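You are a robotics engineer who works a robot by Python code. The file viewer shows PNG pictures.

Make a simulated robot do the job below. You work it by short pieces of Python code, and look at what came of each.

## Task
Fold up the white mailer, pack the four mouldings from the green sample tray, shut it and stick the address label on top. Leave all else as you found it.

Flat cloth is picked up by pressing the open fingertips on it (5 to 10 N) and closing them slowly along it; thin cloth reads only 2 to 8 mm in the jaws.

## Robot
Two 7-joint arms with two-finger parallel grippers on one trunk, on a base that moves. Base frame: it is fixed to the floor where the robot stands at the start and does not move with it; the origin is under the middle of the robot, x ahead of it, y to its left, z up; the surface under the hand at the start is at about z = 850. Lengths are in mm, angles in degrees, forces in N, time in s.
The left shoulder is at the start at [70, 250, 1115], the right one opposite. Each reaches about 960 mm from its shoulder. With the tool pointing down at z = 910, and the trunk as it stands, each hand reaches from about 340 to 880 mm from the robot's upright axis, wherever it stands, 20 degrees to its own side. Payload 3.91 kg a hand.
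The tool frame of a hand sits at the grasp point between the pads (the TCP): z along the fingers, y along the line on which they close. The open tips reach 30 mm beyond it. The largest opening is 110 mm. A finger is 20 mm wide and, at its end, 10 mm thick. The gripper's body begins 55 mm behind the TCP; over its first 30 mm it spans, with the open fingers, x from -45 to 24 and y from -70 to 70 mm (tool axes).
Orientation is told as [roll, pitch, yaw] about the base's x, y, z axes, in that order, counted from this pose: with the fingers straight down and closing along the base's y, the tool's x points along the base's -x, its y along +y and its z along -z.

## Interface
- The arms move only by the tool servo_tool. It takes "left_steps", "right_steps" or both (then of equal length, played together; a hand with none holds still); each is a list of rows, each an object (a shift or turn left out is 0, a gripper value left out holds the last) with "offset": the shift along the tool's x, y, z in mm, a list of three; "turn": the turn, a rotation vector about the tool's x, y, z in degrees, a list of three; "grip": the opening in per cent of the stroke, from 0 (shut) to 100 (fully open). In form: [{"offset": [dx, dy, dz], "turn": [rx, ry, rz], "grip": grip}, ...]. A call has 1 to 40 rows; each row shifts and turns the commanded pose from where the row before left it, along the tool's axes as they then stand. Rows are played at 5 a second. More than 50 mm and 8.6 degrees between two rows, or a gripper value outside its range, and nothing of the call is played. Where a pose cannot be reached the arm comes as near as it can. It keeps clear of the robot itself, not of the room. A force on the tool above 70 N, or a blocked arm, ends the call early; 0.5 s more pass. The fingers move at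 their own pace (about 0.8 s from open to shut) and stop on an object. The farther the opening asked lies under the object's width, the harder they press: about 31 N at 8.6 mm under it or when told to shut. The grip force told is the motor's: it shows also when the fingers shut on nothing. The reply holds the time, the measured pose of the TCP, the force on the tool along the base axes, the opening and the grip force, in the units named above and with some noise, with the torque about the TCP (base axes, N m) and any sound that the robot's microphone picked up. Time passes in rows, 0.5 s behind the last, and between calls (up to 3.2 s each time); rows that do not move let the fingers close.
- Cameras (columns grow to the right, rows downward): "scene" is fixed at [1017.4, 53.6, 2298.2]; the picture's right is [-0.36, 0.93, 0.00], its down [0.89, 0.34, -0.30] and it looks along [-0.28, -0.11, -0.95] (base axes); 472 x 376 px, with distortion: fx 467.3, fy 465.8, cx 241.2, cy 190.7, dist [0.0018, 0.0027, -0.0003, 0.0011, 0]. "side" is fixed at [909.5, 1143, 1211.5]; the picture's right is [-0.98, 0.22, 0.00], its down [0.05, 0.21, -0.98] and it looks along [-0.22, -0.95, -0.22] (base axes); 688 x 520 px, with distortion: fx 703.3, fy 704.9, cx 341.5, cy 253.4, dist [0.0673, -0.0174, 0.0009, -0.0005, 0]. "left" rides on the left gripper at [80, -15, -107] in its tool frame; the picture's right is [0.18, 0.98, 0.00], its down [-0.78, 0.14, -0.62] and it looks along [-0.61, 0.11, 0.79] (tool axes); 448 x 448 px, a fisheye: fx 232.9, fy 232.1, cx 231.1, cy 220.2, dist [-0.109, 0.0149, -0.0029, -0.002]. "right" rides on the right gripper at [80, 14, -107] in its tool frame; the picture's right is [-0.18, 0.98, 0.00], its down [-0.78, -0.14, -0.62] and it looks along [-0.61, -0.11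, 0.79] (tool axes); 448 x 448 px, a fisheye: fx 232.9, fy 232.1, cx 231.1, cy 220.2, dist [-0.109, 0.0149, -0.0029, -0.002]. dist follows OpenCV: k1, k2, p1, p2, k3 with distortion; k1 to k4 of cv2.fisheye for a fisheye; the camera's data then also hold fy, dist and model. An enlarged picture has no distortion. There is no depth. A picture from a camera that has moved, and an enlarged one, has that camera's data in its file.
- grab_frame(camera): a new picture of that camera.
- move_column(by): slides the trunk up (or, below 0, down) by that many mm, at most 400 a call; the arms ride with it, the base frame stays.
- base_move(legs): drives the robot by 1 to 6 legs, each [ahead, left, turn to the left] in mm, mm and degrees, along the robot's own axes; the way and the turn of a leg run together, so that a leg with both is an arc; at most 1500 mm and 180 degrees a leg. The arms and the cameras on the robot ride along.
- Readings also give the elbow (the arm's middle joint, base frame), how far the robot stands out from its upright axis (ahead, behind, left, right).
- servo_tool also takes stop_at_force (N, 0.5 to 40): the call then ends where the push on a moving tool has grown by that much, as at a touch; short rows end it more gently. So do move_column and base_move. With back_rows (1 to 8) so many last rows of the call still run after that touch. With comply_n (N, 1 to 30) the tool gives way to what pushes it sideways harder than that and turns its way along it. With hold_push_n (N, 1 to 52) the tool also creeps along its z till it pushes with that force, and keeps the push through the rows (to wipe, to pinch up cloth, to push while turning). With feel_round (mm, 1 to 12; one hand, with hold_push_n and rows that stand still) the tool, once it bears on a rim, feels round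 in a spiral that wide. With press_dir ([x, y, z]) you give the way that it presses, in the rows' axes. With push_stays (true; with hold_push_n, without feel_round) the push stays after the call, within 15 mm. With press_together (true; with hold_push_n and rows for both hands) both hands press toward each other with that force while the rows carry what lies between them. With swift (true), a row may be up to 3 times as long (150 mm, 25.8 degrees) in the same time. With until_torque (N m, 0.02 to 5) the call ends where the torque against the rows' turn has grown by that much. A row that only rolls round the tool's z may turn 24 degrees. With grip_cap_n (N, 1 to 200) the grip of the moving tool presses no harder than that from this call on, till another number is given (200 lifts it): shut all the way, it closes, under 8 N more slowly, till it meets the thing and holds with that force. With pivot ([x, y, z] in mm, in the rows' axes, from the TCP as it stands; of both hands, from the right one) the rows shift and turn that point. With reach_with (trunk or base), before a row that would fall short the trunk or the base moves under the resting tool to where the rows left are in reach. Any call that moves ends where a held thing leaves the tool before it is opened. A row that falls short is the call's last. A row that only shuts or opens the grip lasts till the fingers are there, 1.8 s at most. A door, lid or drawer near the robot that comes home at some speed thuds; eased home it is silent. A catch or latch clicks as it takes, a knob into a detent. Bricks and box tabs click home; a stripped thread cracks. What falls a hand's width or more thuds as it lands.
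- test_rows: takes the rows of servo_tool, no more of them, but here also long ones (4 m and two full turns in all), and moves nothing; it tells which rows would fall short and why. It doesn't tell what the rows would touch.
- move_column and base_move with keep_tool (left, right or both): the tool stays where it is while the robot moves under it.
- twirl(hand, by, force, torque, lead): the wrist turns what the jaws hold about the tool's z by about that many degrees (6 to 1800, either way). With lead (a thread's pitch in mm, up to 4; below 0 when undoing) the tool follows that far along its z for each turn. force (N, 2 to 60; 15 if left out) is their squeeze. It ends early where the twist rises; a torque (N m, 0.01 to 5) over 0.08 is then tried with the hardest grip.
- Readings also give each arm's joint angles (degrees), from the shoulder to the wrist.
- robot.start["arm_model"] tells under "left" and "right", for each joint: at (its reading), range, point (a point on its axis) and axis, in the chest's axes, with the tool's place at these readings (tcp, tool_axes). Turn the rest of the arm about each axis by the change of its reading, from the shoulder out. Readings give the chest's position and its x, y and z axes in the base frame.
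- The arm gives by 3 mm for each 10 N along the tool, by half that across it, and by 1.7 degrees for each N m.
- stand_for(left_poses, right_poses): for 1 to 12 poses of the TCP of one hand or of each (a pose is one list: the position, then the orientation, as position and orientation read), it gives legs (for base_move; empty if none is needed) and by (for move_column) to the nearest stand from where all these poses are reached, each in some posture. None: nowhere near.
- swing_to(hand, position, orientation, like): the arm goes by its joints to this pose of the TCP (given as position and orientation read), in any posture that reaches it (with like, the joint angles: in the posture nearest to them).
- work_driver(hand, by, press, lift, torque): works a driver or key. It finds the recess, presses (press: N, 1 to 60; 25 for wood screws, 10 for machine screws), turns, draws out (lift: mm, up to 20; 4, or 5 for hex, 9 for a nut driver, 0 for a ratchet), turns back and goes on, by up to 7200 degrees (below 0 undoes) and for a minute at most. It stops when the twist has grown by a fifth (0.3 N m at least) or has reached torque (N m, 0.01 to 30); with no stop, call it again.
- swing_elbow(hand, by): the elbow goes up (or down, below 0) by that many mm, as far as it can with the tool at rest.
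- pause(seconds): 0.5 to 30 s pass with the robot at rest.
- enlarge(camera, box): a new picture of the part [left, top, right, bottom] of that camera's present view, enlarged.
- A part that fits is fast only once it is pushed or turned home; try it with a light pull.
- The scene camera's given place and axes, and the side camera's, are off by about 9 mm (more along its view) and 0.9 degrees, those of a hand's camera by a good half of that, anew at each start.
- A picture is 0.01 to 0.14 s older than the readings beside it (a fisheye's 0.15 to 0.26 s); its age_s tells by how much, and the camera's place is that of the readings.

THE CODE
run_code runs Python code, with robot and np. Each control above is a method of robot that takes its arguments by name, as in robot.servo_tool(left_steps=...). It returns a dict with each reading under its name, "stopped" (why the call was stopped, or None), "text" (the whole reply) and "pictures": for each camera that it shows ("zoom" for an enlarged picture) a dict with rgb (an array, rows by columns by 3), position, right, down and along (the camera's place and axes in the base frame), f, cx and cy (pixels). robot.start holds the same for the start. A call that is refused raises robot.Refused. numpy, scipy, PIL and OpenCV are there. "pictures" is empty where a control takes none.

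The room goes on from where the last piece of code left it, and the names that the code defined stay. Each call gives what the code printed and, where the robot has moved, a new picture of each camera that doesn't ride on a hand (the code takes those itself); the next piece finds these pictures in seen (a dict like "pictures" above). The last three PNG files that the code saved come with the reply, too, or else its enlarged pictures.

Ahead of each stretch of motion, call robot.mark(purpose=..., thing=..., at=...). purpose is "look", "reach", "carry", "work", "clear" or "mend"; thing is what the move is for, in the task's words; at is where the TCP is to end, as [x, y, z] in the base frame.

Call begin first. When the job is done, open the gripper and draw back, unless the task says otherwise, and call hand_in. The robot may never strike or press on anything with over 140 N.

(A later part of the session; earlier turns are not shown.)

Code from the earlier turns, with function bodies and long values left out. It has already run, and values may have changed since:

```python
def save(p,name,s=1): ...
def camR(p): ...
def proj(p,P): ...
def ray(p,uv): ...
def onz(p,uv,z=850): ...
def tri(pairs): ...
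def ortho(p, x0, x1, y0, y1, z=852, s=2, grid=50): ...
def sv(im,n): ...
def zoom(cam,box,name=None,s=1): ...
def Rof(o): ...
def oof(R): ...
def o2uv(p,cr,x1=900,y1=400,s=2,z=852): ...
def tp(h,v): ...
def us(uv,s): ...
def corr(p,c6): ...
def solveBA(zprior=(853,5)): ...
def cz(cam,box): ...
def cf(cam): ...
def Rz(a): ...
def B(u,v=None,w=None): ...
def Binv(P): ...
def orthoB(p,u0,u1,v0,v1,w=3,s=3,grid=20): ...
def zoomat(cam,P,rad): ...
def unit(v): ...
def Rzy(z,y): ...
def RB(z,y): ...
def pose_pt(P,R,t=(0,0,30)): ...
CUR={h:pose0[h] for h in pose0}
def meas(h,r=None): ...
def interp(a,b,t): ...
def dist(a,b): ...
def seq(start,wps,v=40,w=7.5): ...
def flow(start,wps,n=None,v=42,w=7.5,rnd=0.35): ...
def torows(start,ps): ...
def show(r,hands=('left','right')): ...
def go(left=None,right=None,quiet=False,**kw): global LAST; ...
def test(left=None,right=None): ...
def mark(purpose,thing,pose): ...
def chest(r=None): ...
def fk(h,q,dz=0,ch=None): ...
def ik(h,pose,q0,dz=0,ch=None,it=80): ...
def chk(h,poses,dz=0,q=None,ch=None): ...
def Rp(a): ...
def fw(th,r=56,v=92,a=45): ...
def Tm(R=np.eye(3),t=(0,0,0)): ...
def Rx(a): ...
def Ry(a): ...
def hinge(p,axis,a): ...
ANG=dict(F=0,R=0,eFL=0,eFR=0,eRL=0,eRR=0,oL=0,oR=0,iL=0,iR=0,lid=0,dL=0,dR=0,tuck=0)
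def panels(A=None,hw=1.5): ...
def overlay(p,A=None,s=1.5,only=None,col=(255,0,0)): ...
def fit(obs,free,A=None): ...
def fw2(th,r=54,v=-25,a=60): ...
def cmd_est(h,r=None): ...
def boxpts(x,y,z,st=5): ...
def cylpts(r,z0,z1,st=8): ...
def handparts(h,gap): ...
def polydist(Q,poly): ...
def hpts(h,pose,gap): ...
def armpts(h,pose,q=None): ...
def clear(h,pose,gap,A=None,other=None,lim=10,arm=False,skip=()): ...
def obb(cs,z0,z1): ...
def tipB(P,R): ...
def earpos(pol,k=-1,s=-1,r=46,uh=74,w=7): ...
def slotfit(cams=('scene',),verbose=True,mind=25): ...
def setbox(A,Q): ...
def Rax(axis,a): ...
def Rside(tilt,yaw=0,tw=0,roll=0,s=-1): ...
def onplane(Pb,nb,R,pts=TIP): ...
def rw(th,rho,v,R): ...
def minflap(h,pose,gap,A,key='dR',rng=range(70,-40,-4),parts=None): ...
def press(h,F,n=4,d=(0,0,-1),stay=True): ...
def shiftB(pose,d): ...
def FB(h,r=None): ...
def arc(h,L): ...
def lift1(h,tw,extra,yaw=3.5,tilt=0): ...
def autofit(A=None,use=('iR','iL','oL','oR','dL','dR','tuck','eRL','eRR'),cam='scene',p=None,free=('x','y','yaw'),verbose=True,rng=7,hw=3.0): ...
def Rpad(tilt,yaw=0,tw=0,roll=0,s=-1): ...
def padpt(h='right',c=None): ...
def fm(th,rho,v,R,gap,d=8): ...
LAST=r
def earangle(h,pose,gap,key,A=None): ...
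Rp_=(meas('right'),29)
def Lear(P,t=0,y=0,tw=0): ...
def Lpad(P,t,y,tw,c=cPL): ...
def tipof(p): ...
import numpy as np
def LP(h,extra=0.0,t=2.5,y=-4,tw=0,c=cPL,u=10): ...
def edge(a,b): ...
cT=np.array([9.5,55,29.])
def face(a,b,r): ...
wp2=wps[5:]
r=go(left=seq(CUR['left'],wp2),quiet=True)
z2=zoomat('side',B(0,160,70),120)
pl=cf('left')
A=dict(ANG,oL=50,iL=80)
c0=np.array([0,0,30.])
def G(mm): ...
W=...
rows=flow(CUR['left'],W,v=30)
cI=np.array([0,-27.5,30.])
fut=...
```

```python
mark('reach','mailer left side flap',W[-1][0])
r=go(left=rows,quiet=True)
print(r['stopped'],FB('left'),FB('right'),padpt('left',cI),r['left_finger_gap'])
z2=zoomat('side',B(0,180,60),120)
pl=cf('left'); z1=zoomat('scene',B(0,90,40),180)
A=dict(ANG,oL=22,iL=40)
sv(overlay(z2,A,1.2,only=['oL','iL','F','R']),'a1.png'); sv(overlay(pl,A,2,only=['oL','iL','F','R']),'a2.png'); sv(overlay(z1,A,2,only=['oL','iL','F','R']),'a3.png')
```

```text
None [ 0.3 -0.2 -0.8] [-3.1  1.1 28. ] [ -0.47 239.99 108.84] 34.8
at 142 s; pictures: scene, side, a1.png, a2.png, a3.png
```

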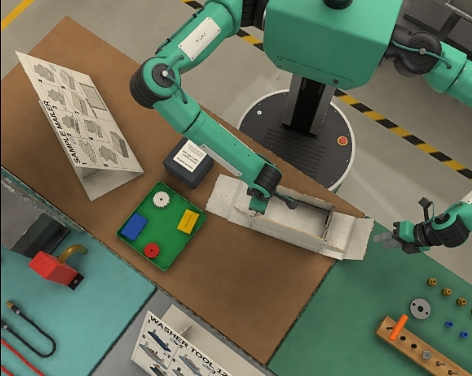

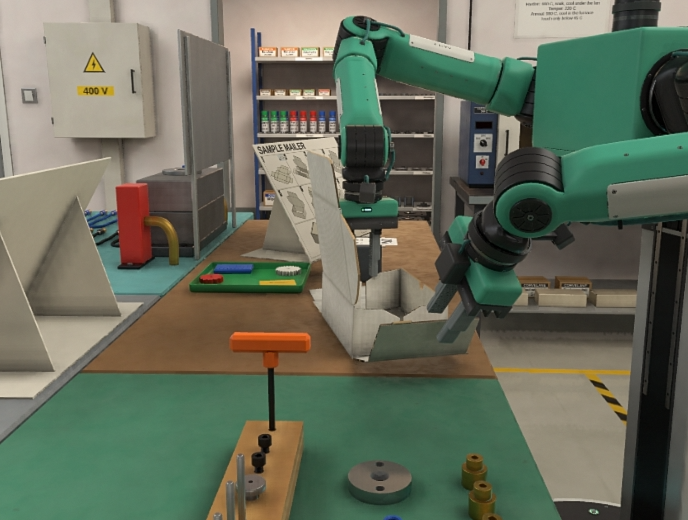

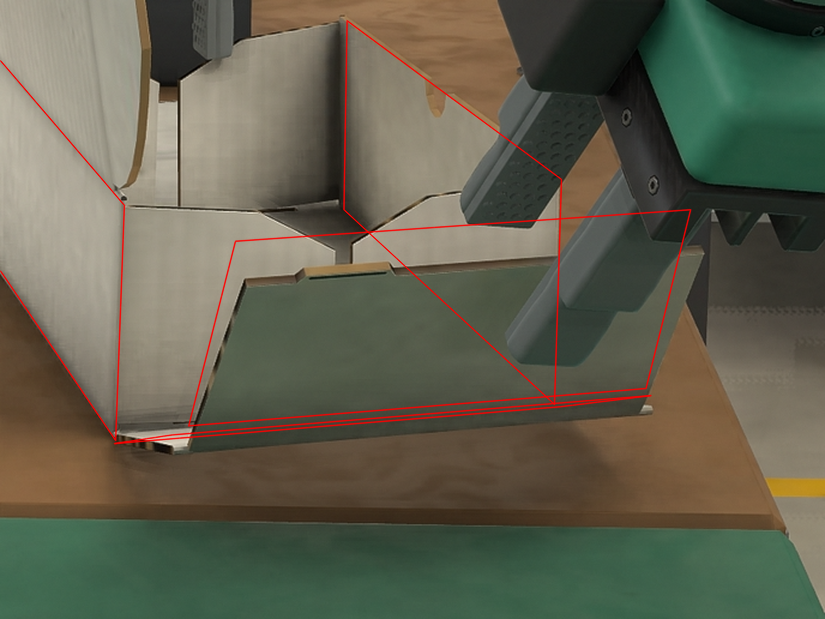

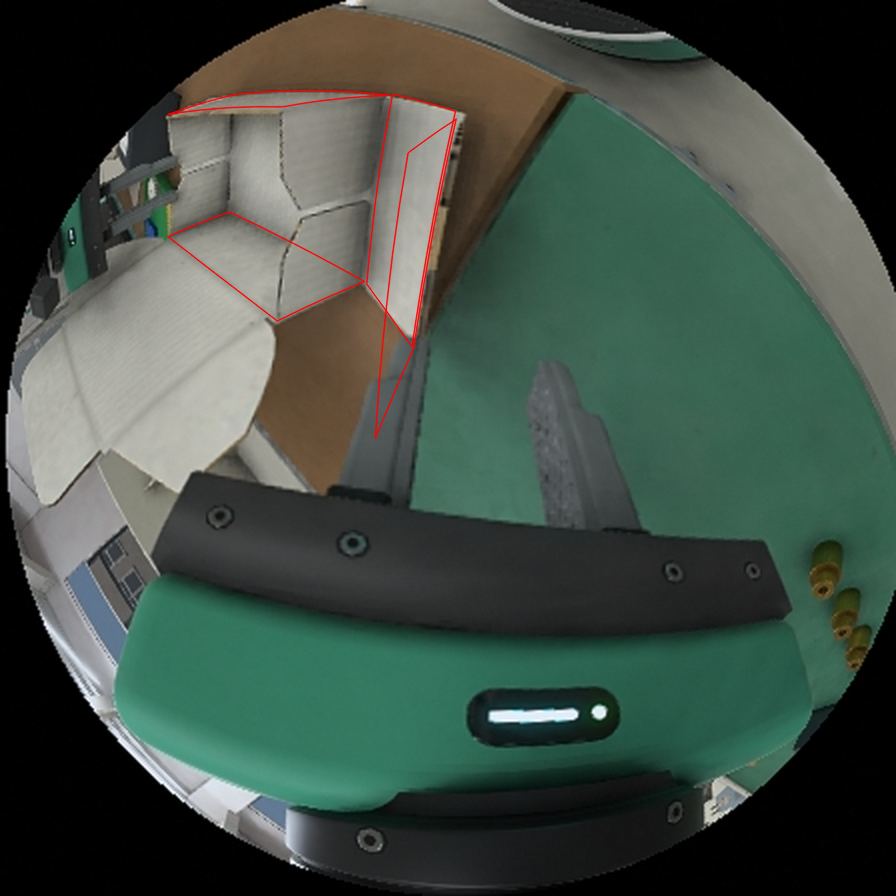

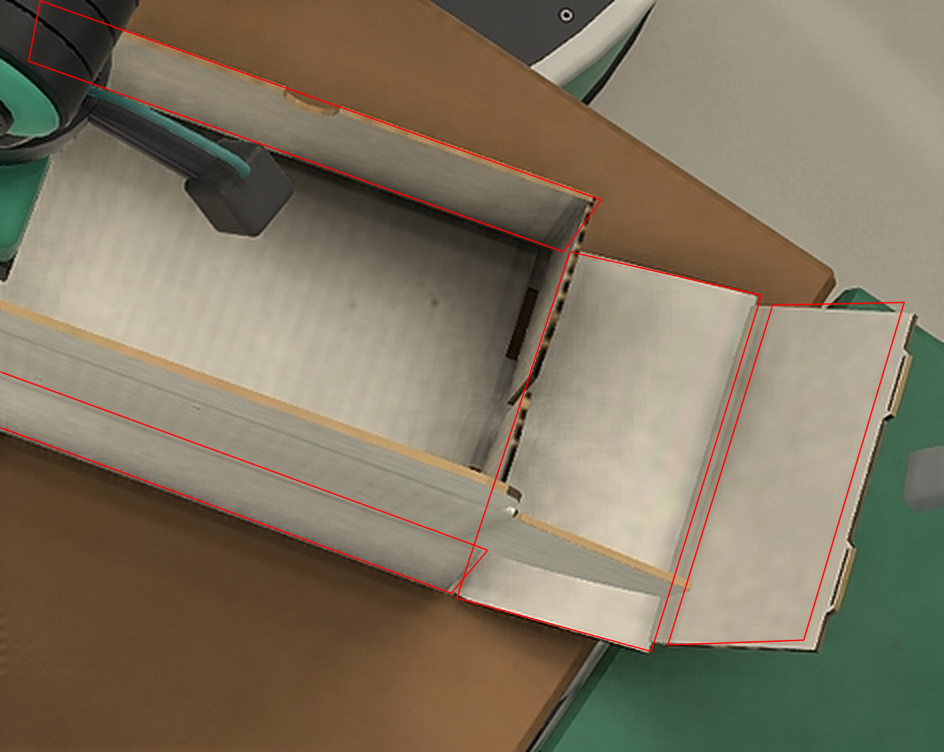

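```python
pts=[(243,86),(226,62),(208,47),(186,66),(158,85),(130,95),(106,97)]
W=[(Lpad((2,v,w),35,0,-12,cI),G(35)) for v,w in pts]
for (p,g),(a,b) in zip(W,[(17,54),(17,54),(19,58),(36,80),(52,98),(68,118),(82,132)]):
    print(clear('left',p,g*1.1,dict(ANG,oL=a,iL=b-a),other=Rp_,lim=12))
rows=flow(CUR['left'],W,v=20,rnd=0.25)
print(len(rows))
mark('work','mailer left side wall',W[-1][0])
r=go(left=rows,quiet=True)
print(r['stopped'],FB('left'),FB('right'),padpt('left',cI),r['left_finger_gap'])
z2=zoomat('side',B(0,120,70),120)
pl=cf('left'); z1=zoomat('scene',B(0,90,40),180)
A=dict(ANG,oL=82,iL=50)
sv(overlay(z2,A,1.2,only=['oL','iL','F','R']),'a1.png'); sv(overlay(pl,A,2,only=['oL','iL','F','R']),'a2.png'); sv(overlay(z1,A,2,only=['oL','iL','F','R']),'a3.png')
```

```text
f-~iL 7
f-~iL 3
f-~iL 3
f-~iL 3
f-~iL -1
f-~iL -1
f-~iL -1
12
None [0.8 1.5 1. ] [-2.5  0.1 27.3] [  1.6  107.59  95.64] 34.8
at 145 s; pictures: scene, side, a1.png, a2.png, a3.png
```

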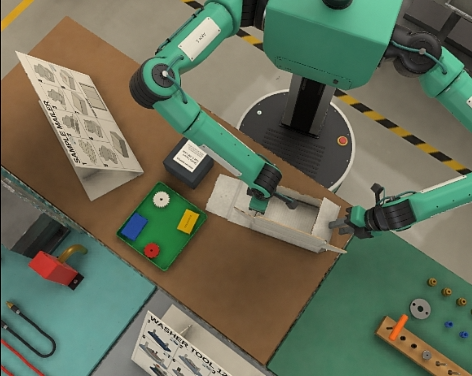

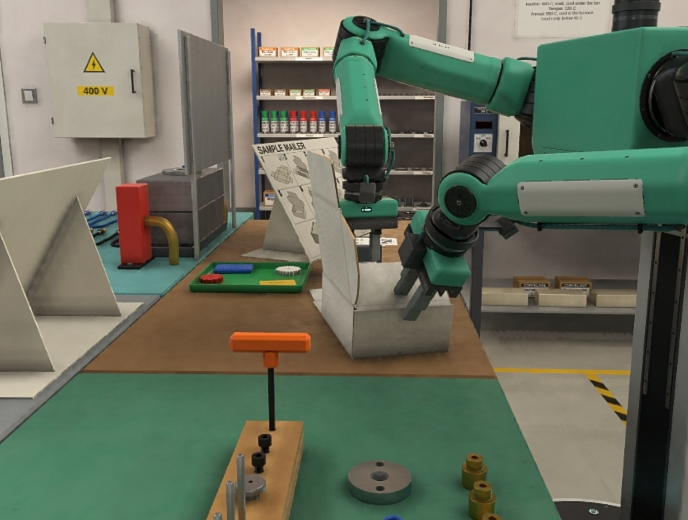

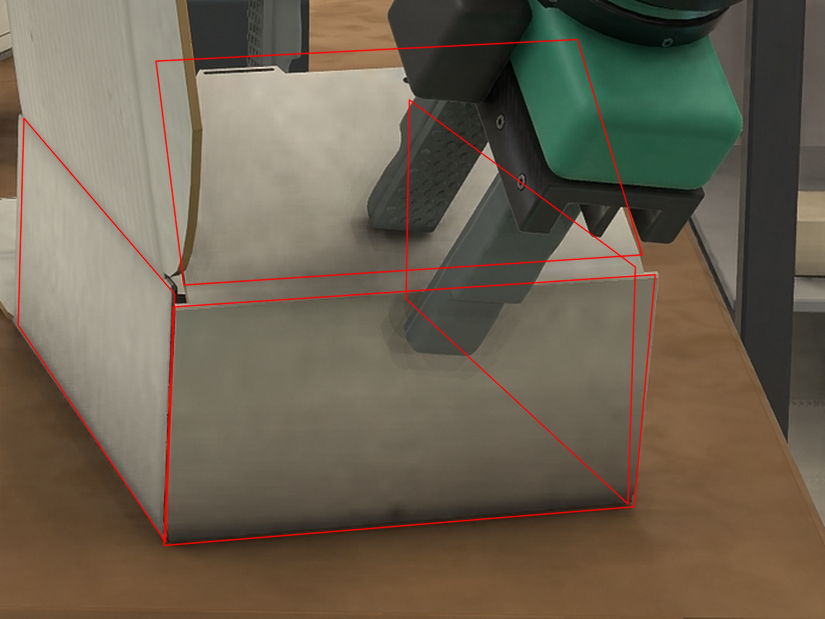

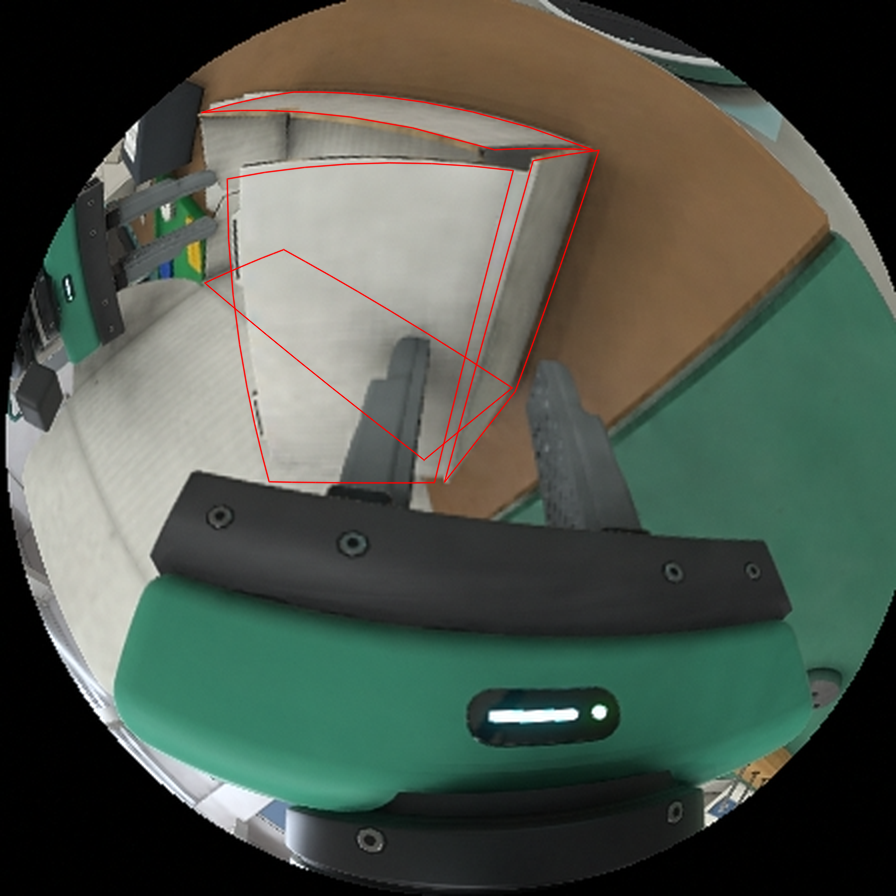

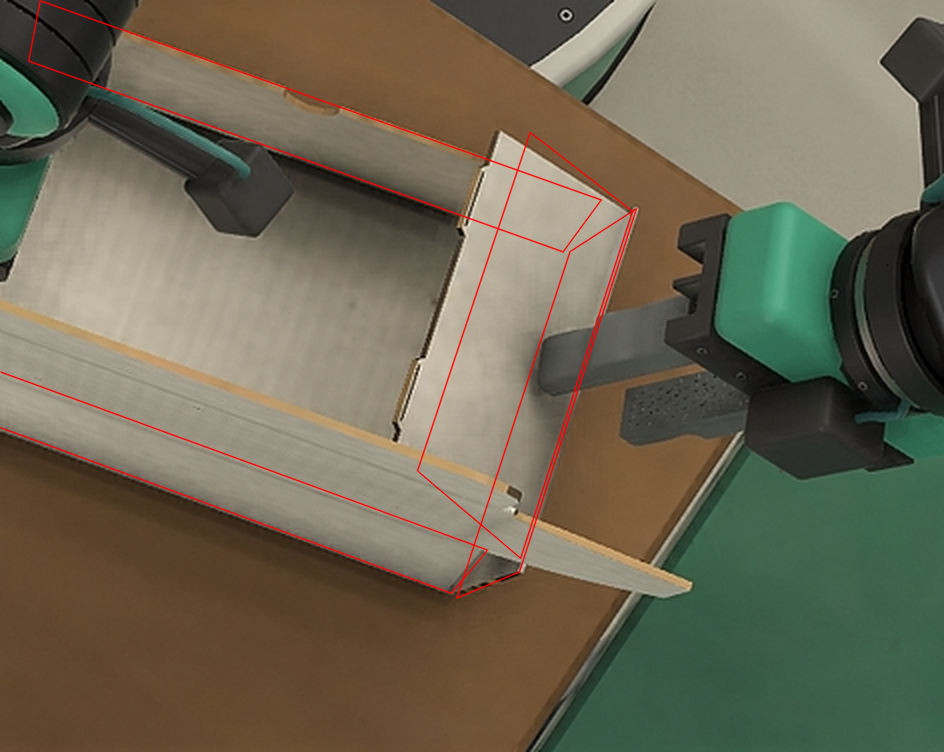

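```python
cO=np.array([0,17.5,30.])
W=[(Lpad((2,v,w),t,0,tw,cO),G(35)) for v,w,t,tw in [(128,65,35,-12),(117,60,31,-10),(116,57,22,-7),(116,54,13,-4),(116,48,5,-2)]]
for (p,g) in W:
    print(Binv(p[0]+p[1]@cI),clear('left',p,g*1.1,dict(ANG,oL=90,iL=100),other=Rp_,lim=12,skip=('iL',)))
rows=seq(CUR['left'],[(p,g,10) for p,g in W],w=5)
print(len(rows))
mark('work','mailer left inner wall',W[-1][0])
r=go(left=rows,quiet=True,stop_at_force=12)
print(r['stopped'],FB('left'),FB('right'),padpt('left',cO),padpt('left',cI),r['left_finger_gap'],[l for l in r['text'].split('\n') if 'sound' in l or 'hear' in l])
z2=zoomat('side',B(0,110,50),110)
pl=cf('left'); z1=zoomat('scene',B(0,70,40),130)
A=dict(ANG,oL=90,iL=130)
sv(overlay(z2,A,1.2,only=['oL','iL','F','R']),'a1.png'); sv(overlay(pl,A,2,only=['oL','iL','F','R']),'a2.png'); save(z1,'a3.png',2)
```

```text
[ 2.   91.14 90.81] 
[ 2.   78.43 83.18] f+~eFL 3; f+~eRL 4; f+~oL 2
[ 2.   74.28 73.86] f+~eFL 2; f+~eRL 2; f+~oL 1
[ 2.   72.15 64.12] f+~eFL 3; f+~eRL 2; f+~oL 1
[ 2.   71.17 51.92] f+~eFL 3; f+~eRL 2; f+~oL 1
10
stopped in row 5 (left hand): the force on the tool changed by as much as was asked; the commanded pose now lies on the row's line, as far along as the tool got [-0.5  2.3  3. ] [-2.8  2.  28.3] [  2.14 123.88  66.44] [ 2.13 86.15 90.98] 34.7 []
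at 146 s; pictures: scene, side, a1.png, a2.png, a3.png
```

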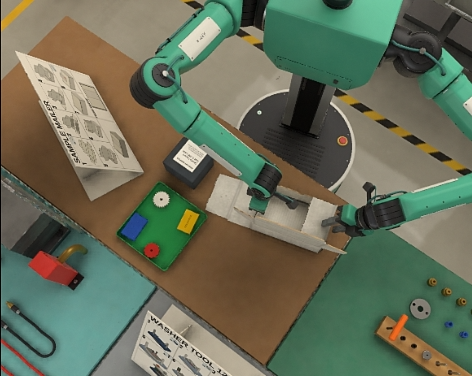

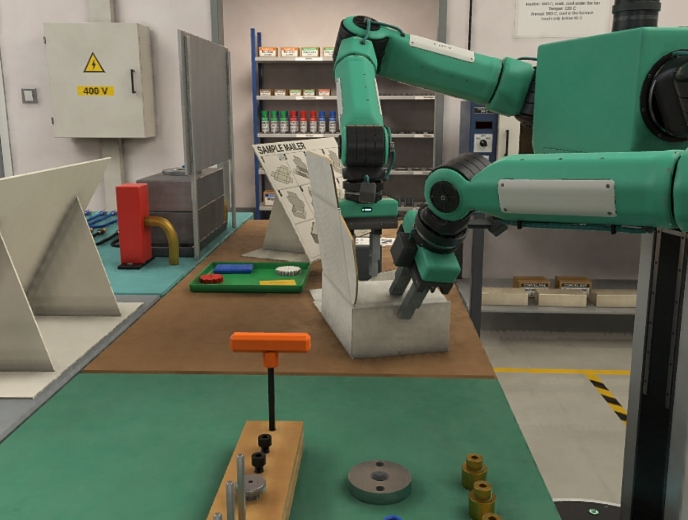

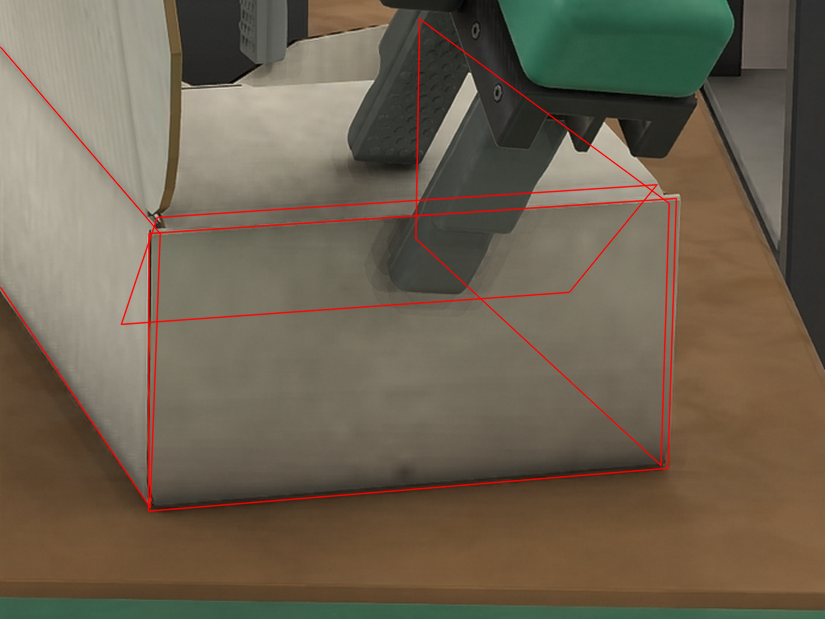

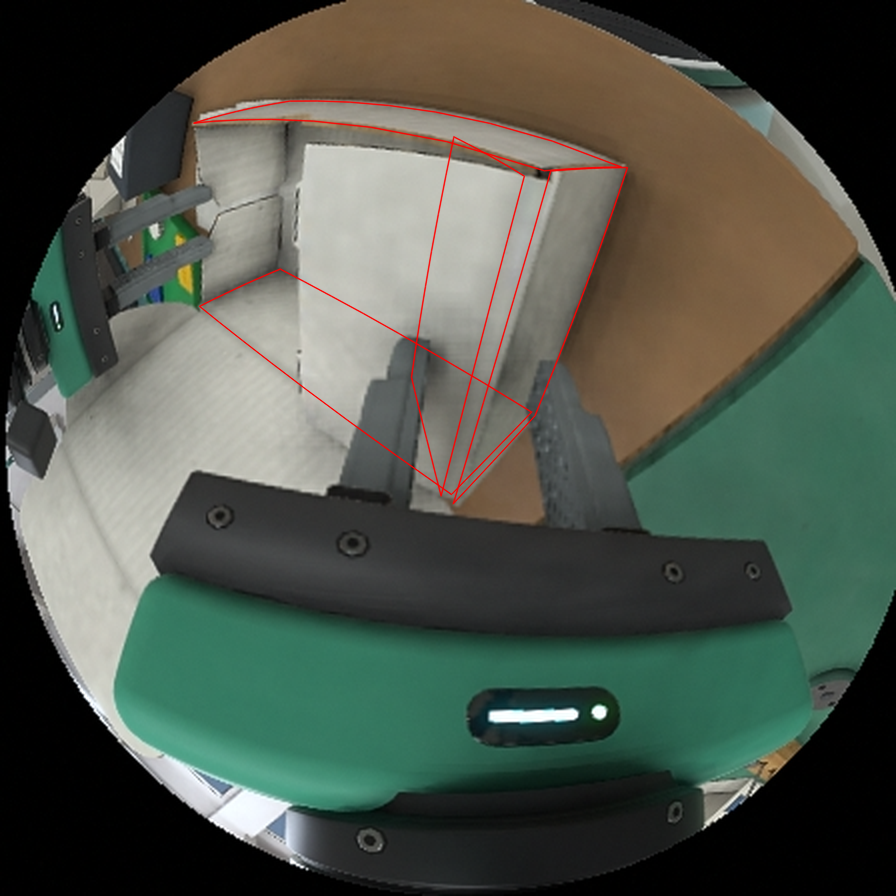

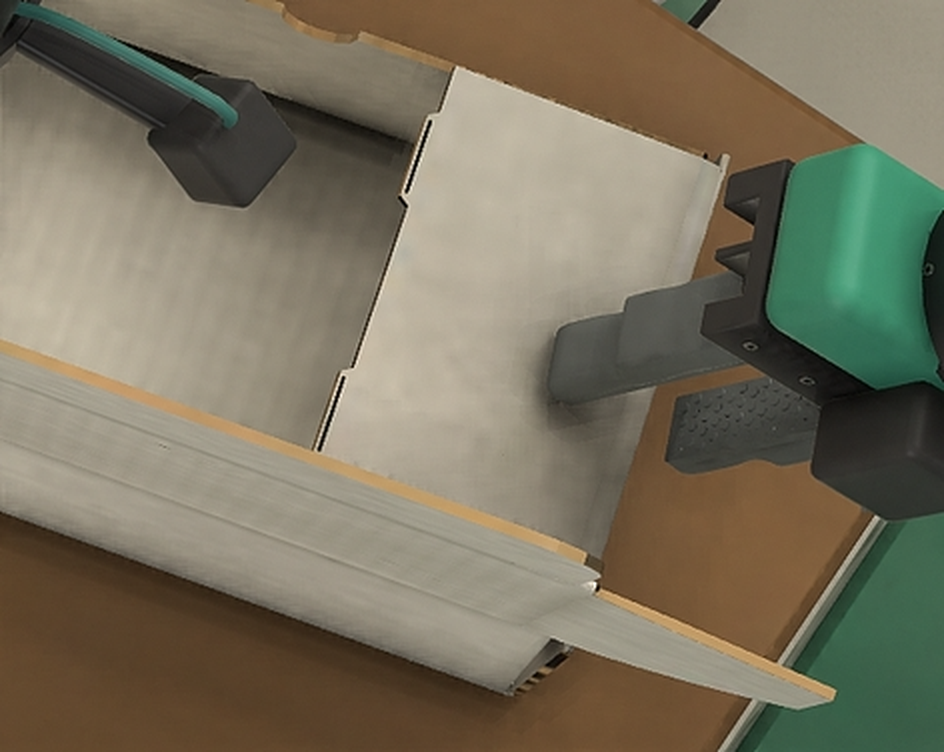

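```python
za=zoomat('left',B(68,95,80),40); zb=zoomat('left',B(-68,95,80),40); zc=zoomat('side',B(70,110,78),22)
save(za,'a1.png',2); save(zb,'a2.png',2); save(zc,'a3.png',1.2)
print(LAST['text'][:600])
```

```text
time: 146.4
left_position: [607.5, 217.5, 950.5]
left_orientation: [-33.5, -8.9, 5.8]
left_contact_force: [-0.5, 2.3, 3.0]
left_wrist_torque: [-0.1, 0.01, 0.0]
left_finger_gap: 34.7
left_gripper_force: 0.3
left_joint angles: [64.5, 64.1, -76.8, 118.1, -91.9, 54.0, -128.1]
left_elbow: [334.0, 599.9, 1137.1]
right_position: [612.3, -10.7, 946.8]
right_orientation: [0.5, 0.5, -90.0]
right_contact_force: [-2.8, 2.0, 28.3]
right_still pressing with: 28
right_wrist_torque: [0.02, -0.14, -0.03]
right_finger_gap: 28.0
right_gripper_force: 0.0
right_joint angles: [107.3, 13.8, -122.5, 102.5, -78.3, 59.
at 146 s; pictures: a1.png, a2.png, a3.png
```

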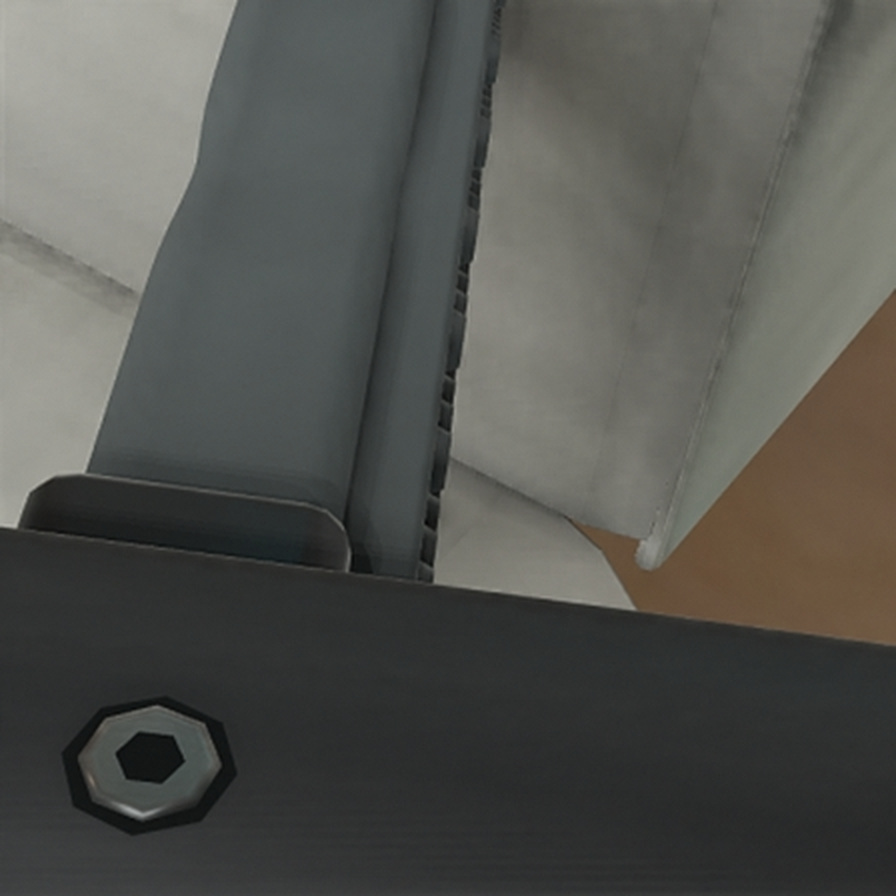

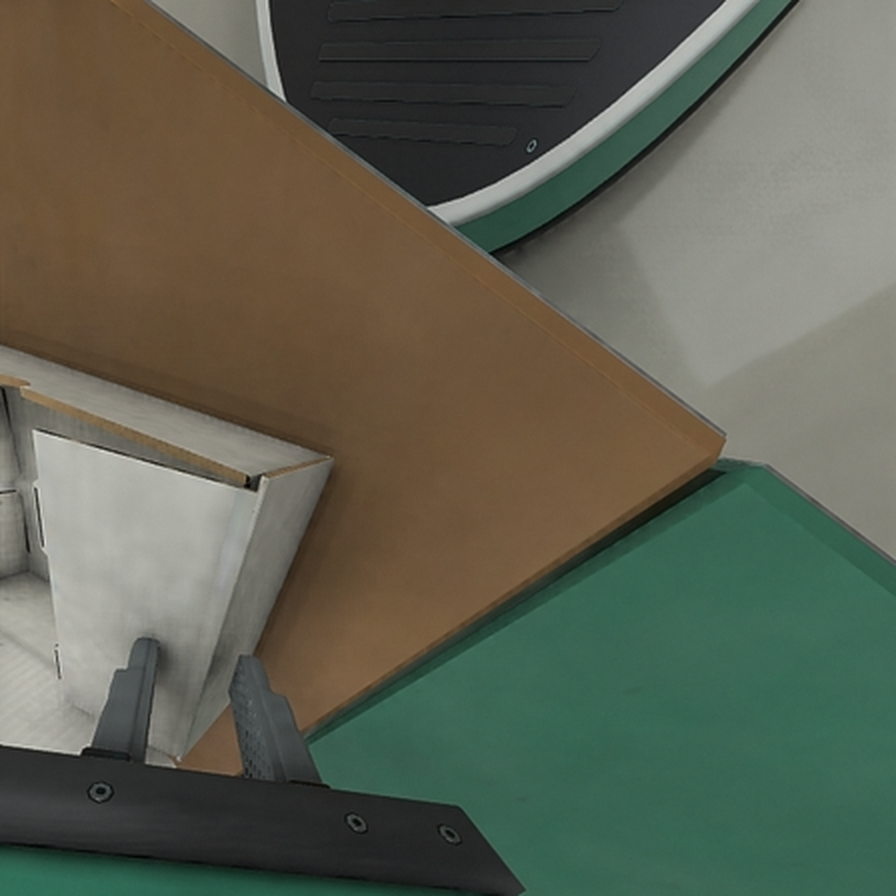

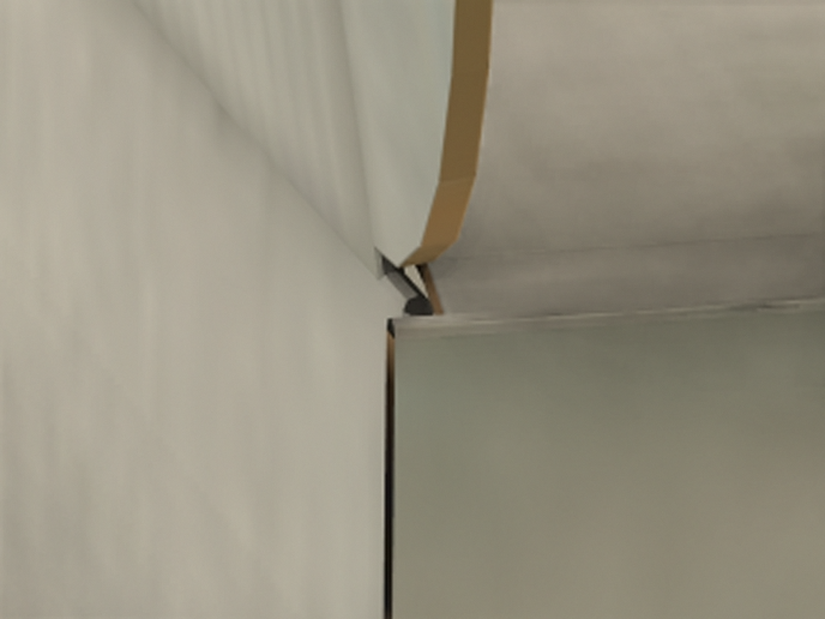

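```python
CUR['left']=cmd_est('left')
def cOg(g): return np.array([0,g/2,30.])
spec=[(120,63,31,-11,46),(117,61,28,-10,55),(116,59,22,-7,55),(116,55,12,-4,55),(116,48,4,-1,55)]
W=[(Lpad((2,v,w),t,0,tw,cOg(g)),G(g)) for v,w,t,tw,g in spec]
for (p,g),s in zip(W,spec):
    print(Binv(p[0]+p[1]@np.array([0,-s[4]/2,30])),clear('left',p,g*1.1,dict(ANG,oL=90,iL=100),other=Rp_,lim=12,skip=('iL',)))
rows=seq(CUR['left'],[(p,g,10) for p,g in W],w=5)
print(len(rows))
mark('work','mailer left inner wall',W[-1][0])
r=go(left=rows,quiet=True,stop_at_force=15)
def snd(r): return [l for l in r['text'].split('\n') if any(k in l for k in ('sound','hear','click','micro'))]
print(r['stopped'],FB('left'),FB('right'),padpt('left',cOg(55)),padpt('left',np.array([0,-27.5,30])),r['left_finger_gap'],snd(r))
z2=zoomat('side',B(0,110,50),110)
pl=cf('left'); z1=zoomat('scene',B(0,70,40),130)
save(z2,'a1.png',1); save(pl,'a2.png',2); save(z1,'a3.png',2)
```

```text
[ 2.   80.57 86.69] f+~eFL 6; f+~eRL 8; f+~oL 5
[ 2.   68.44 86.82] f+~eFL 3; f+~eRL 4; f+~oL 2
[ 2.  65.  79.6] f+~eFL 2; f+~eRL 2; f+~oL 1
[ 2.   62.2  66.44] f+~eFL 3; f+~eRL 2; f+~oL 1
[ 2.   61.13 51.84] f+~eFL 3; f+~eRL 2; f+~oL 1
9
None [ 0.  -0.1  2. ] [-2.4  1.4 29.2] [  2.15 114.39  48.39] [ 1.93 59.51 51.94] 55.6 []
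at 149 s; pictures: scene, side, a1.png, a2.png, a3.png
```

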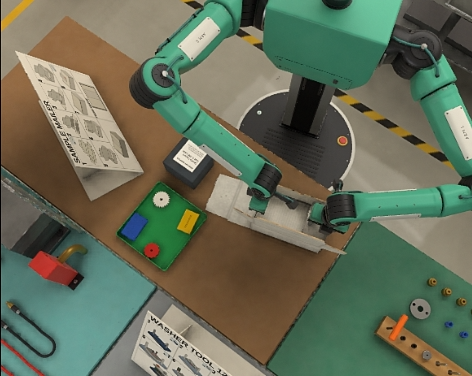

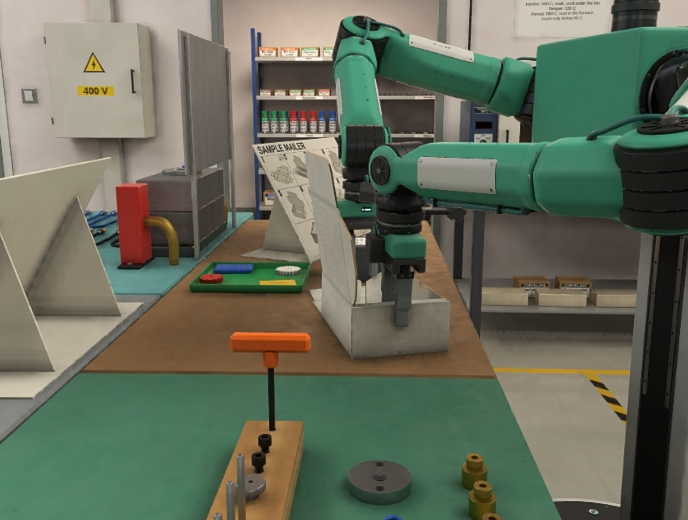

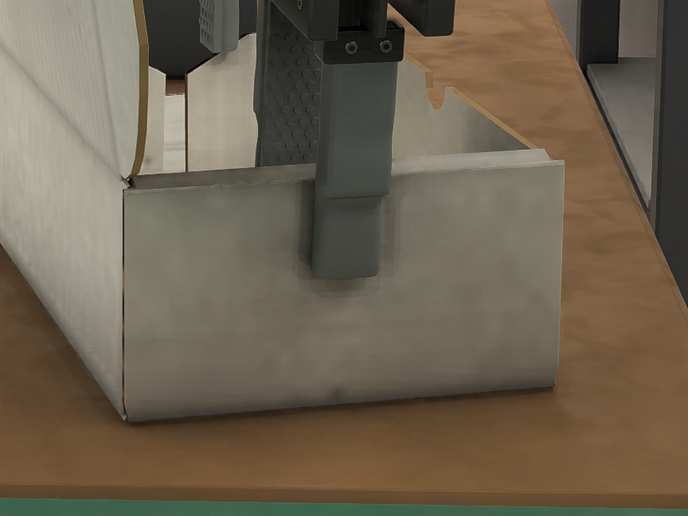

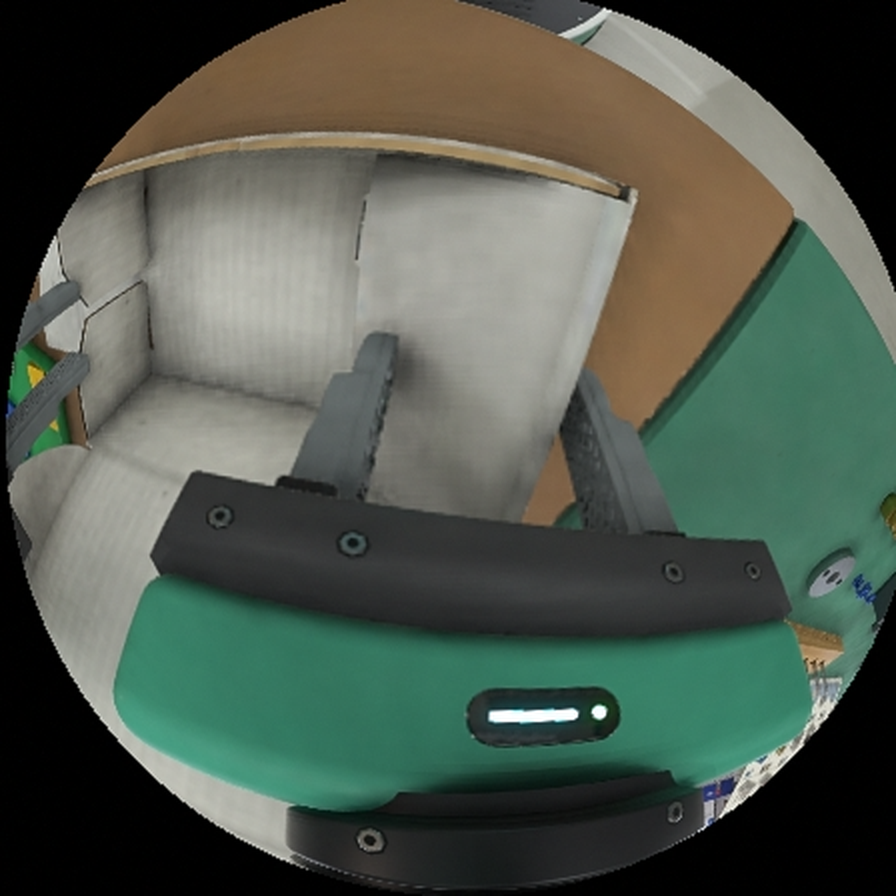

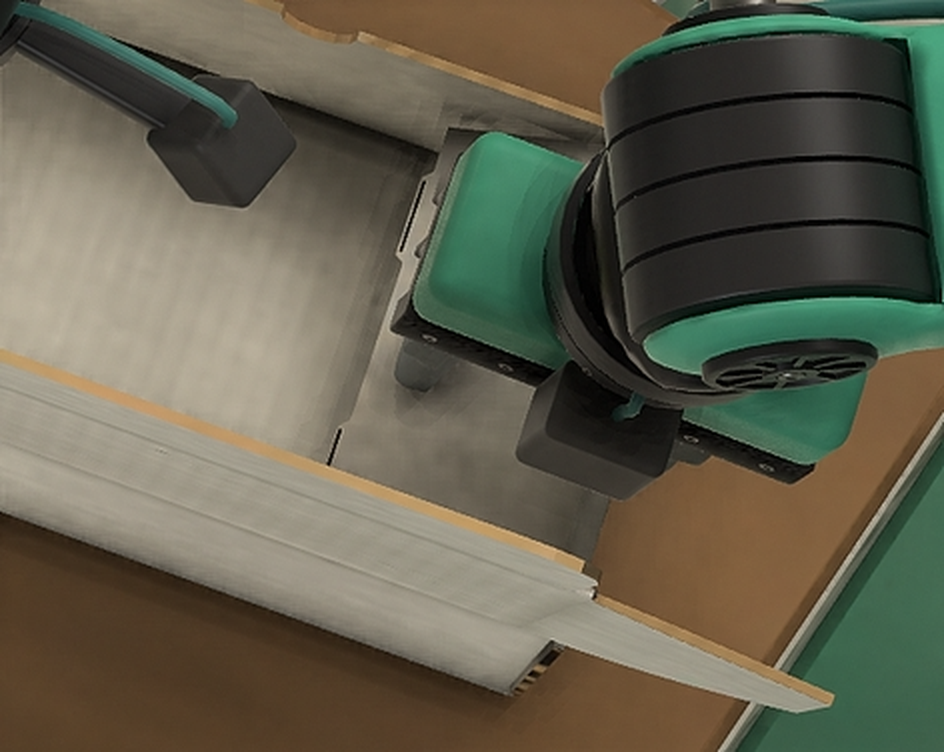

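```python
spec=[(50,44,2),(45,39,1),(40,34,0),(35,30,0),(30,27,0),(25,25,0),(20,23,0),(15,22,0),(11,22,0),(9,22,0)]
rows=[]; gprev=55
for g,w,t in spec:
    rows.append((Lpad((1,115.9,w),t,0,0,cOg(g)),G(gprev))); gprev=g
rows+= [(rows[-1][0],G(9)),(rows[-1][0],G(9)),(rows[-1][0],G(9))]
mark('work','mailer left inner wall',rows[-1][0])
r=go(left=rows,quiet=True,grip_cap_n=20)
print(r['stopped'],FB('left'),FB('right'),padpt('left',c0),r['left_finger_gap'],r['left_gripper_force'],snd(r))
print(r['text'][:400])
z2=zoomat('side',B(0,110,50),110)
pl=cf('left'); pr=cf('right'); z1=zoomat('right',B(0,107,20),90)
save(z2,'a1.png',1); save(pl,'a2.png',2); save(z1,'a3.png',2)
```

```text
None [-2.   -5.47  3.22] [-1.92  2.04 27.97] [  0.96 108.88  22.9 ] 10.1 3.3 []
time: 152.1
left_position: [612.0, 201.2, 902.7]
left_orientation: [-0.2, 0.3, -0.2]
left_contact_force: [-0.9, -5.9, 2.7]
left_mean force: [-2.0, -5.47, 3.22]
left_wrist_torque: [-0.11, 0.08, 0.01]
left_finger_gap: 10.1
left_gripper_force: 3.3
left_joint angles: [72.9, 46.5, -87.5, 110.8, -104.2, 85.0, -115.5]
left_elbow: [436.4, 523.3, 1131.4]
right_position: [611.4, -12.6, 946.6]
right_orientat
at 152 s; pictures: scene, side, a1.png, a2.png, a3.png
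```

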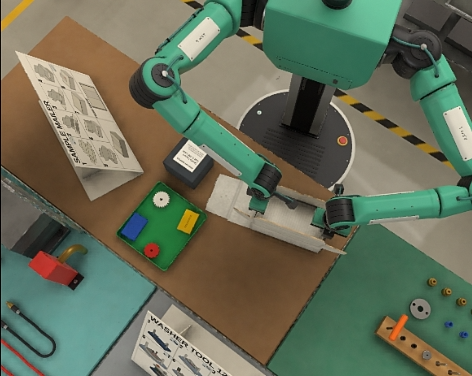

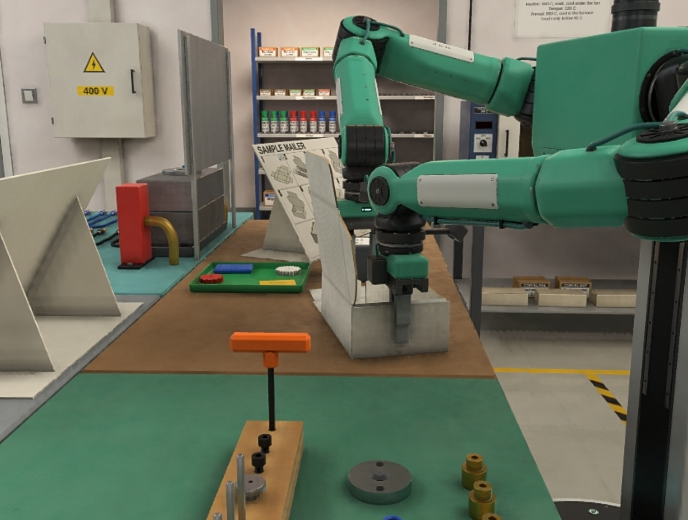

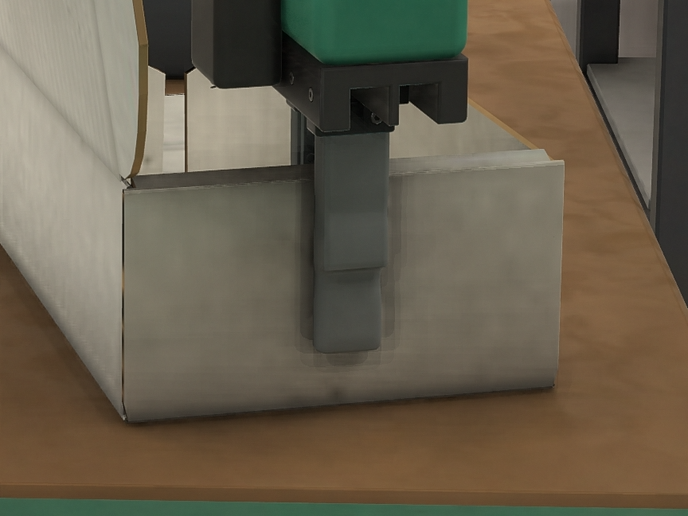

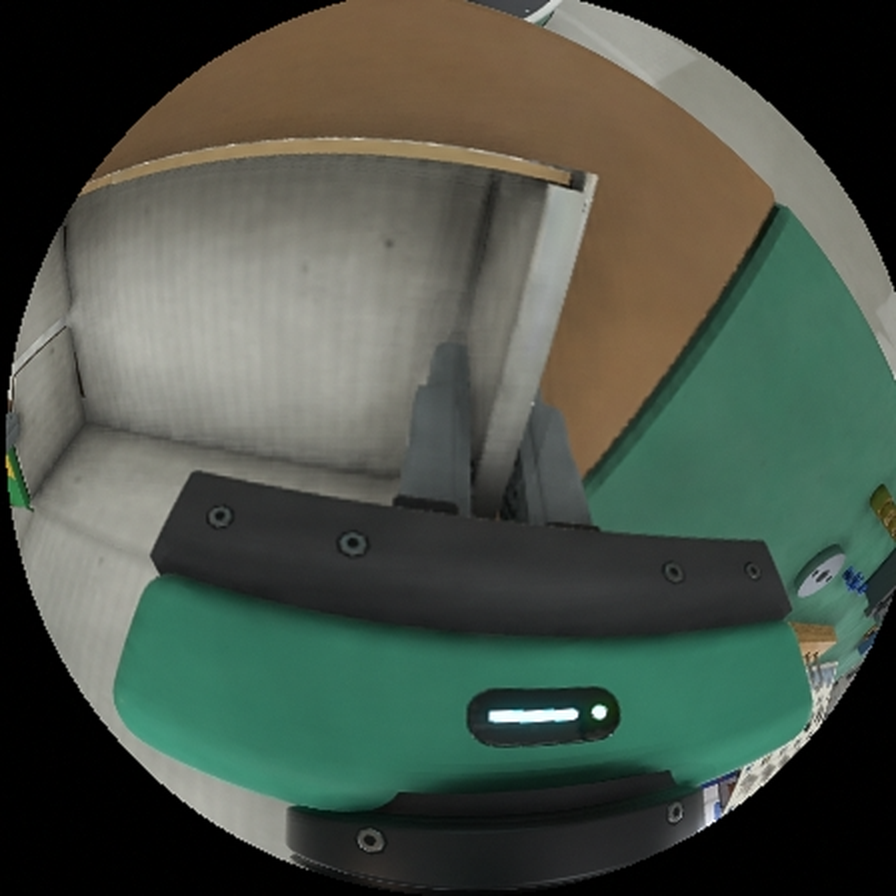

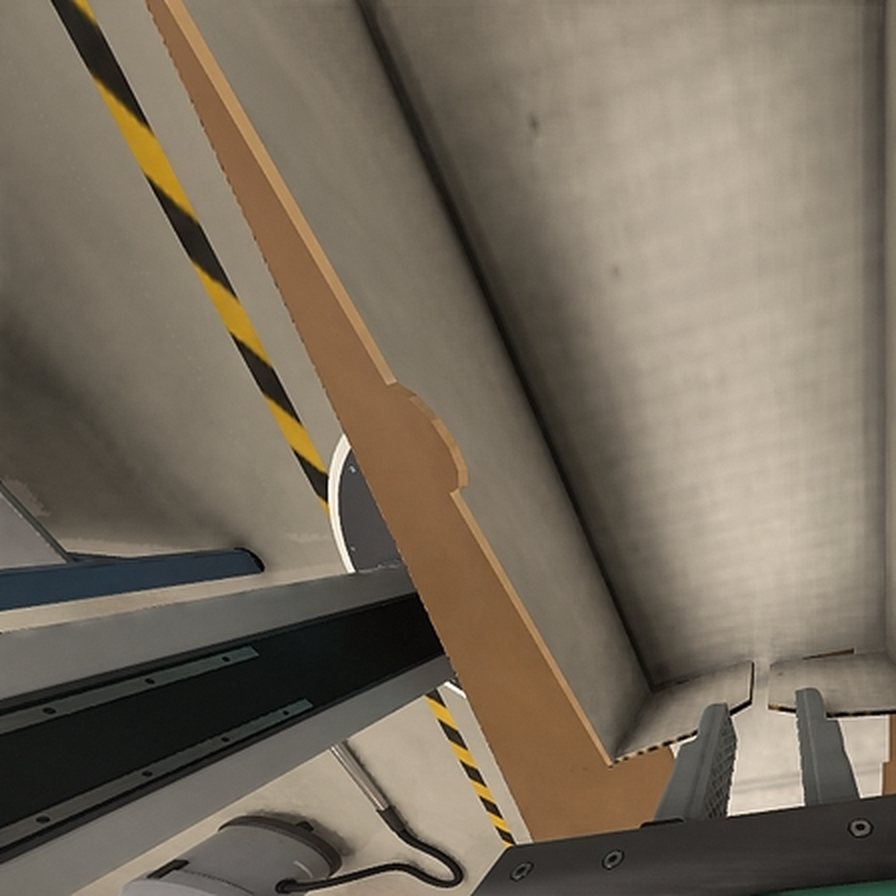

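```python
p=Lpad((1,109.3,22),0,0,0,c0)
mark('work','mailer left inner wall',p)
r=go(left=[(p,0),(p,0),(p,0),(p,0)],quiet=True,grip_cap_n=25)
print(r['stopped'],FB('left'),FB('right'),padpt('left',c0),r['left_finger_gap'],r['left_gripper_force'],snd(r))
print(r['text'][:300]); print(r['text'][-300:])
z3=zoomat('left',B(-35,106,20),45); save(z3,'a1.png',2)
```

```text
None [-1.31 -0.01  3.7 ] [-1.7   0.29 28.37] [  1.06 109.24  22.8 ] 9.0 22.5 []
time: 153.4
left_position: [612.1, 201.4, 902.6]
left_orientation: [0.1, 0.3, 0.0]
left_contact_force: [-2.0, 0.8, 3.8]
left_mean force: [-1.31, -0.01, 3.7]
left_wrist_torque: [-0.18, -0.11, 0.06]
left_finger_gap: 9.0
left_gripper_force: 22.5
left_joint angles: [73.0, 46.3, -87.5, 110.7, -104.4, 85.

left joints allow a turn about the tool's z of: [60.0, -300.0]
trunk travel left (down, up): [-650.0, 290.0]
robot x, y, heading: [89.6, 0.1, 0.0]
stands out: [579.0, 290.0, 597.0, 402.0]
chest position: [90.5, 0.3, 1214.0]
chest axes: [[1.0, 0.0, -0.001], [0.0, 1.0, -0.0011], [0.001, 0.0011, 1.0]]
at 153 s; pictures: scene, side, a1.png
```

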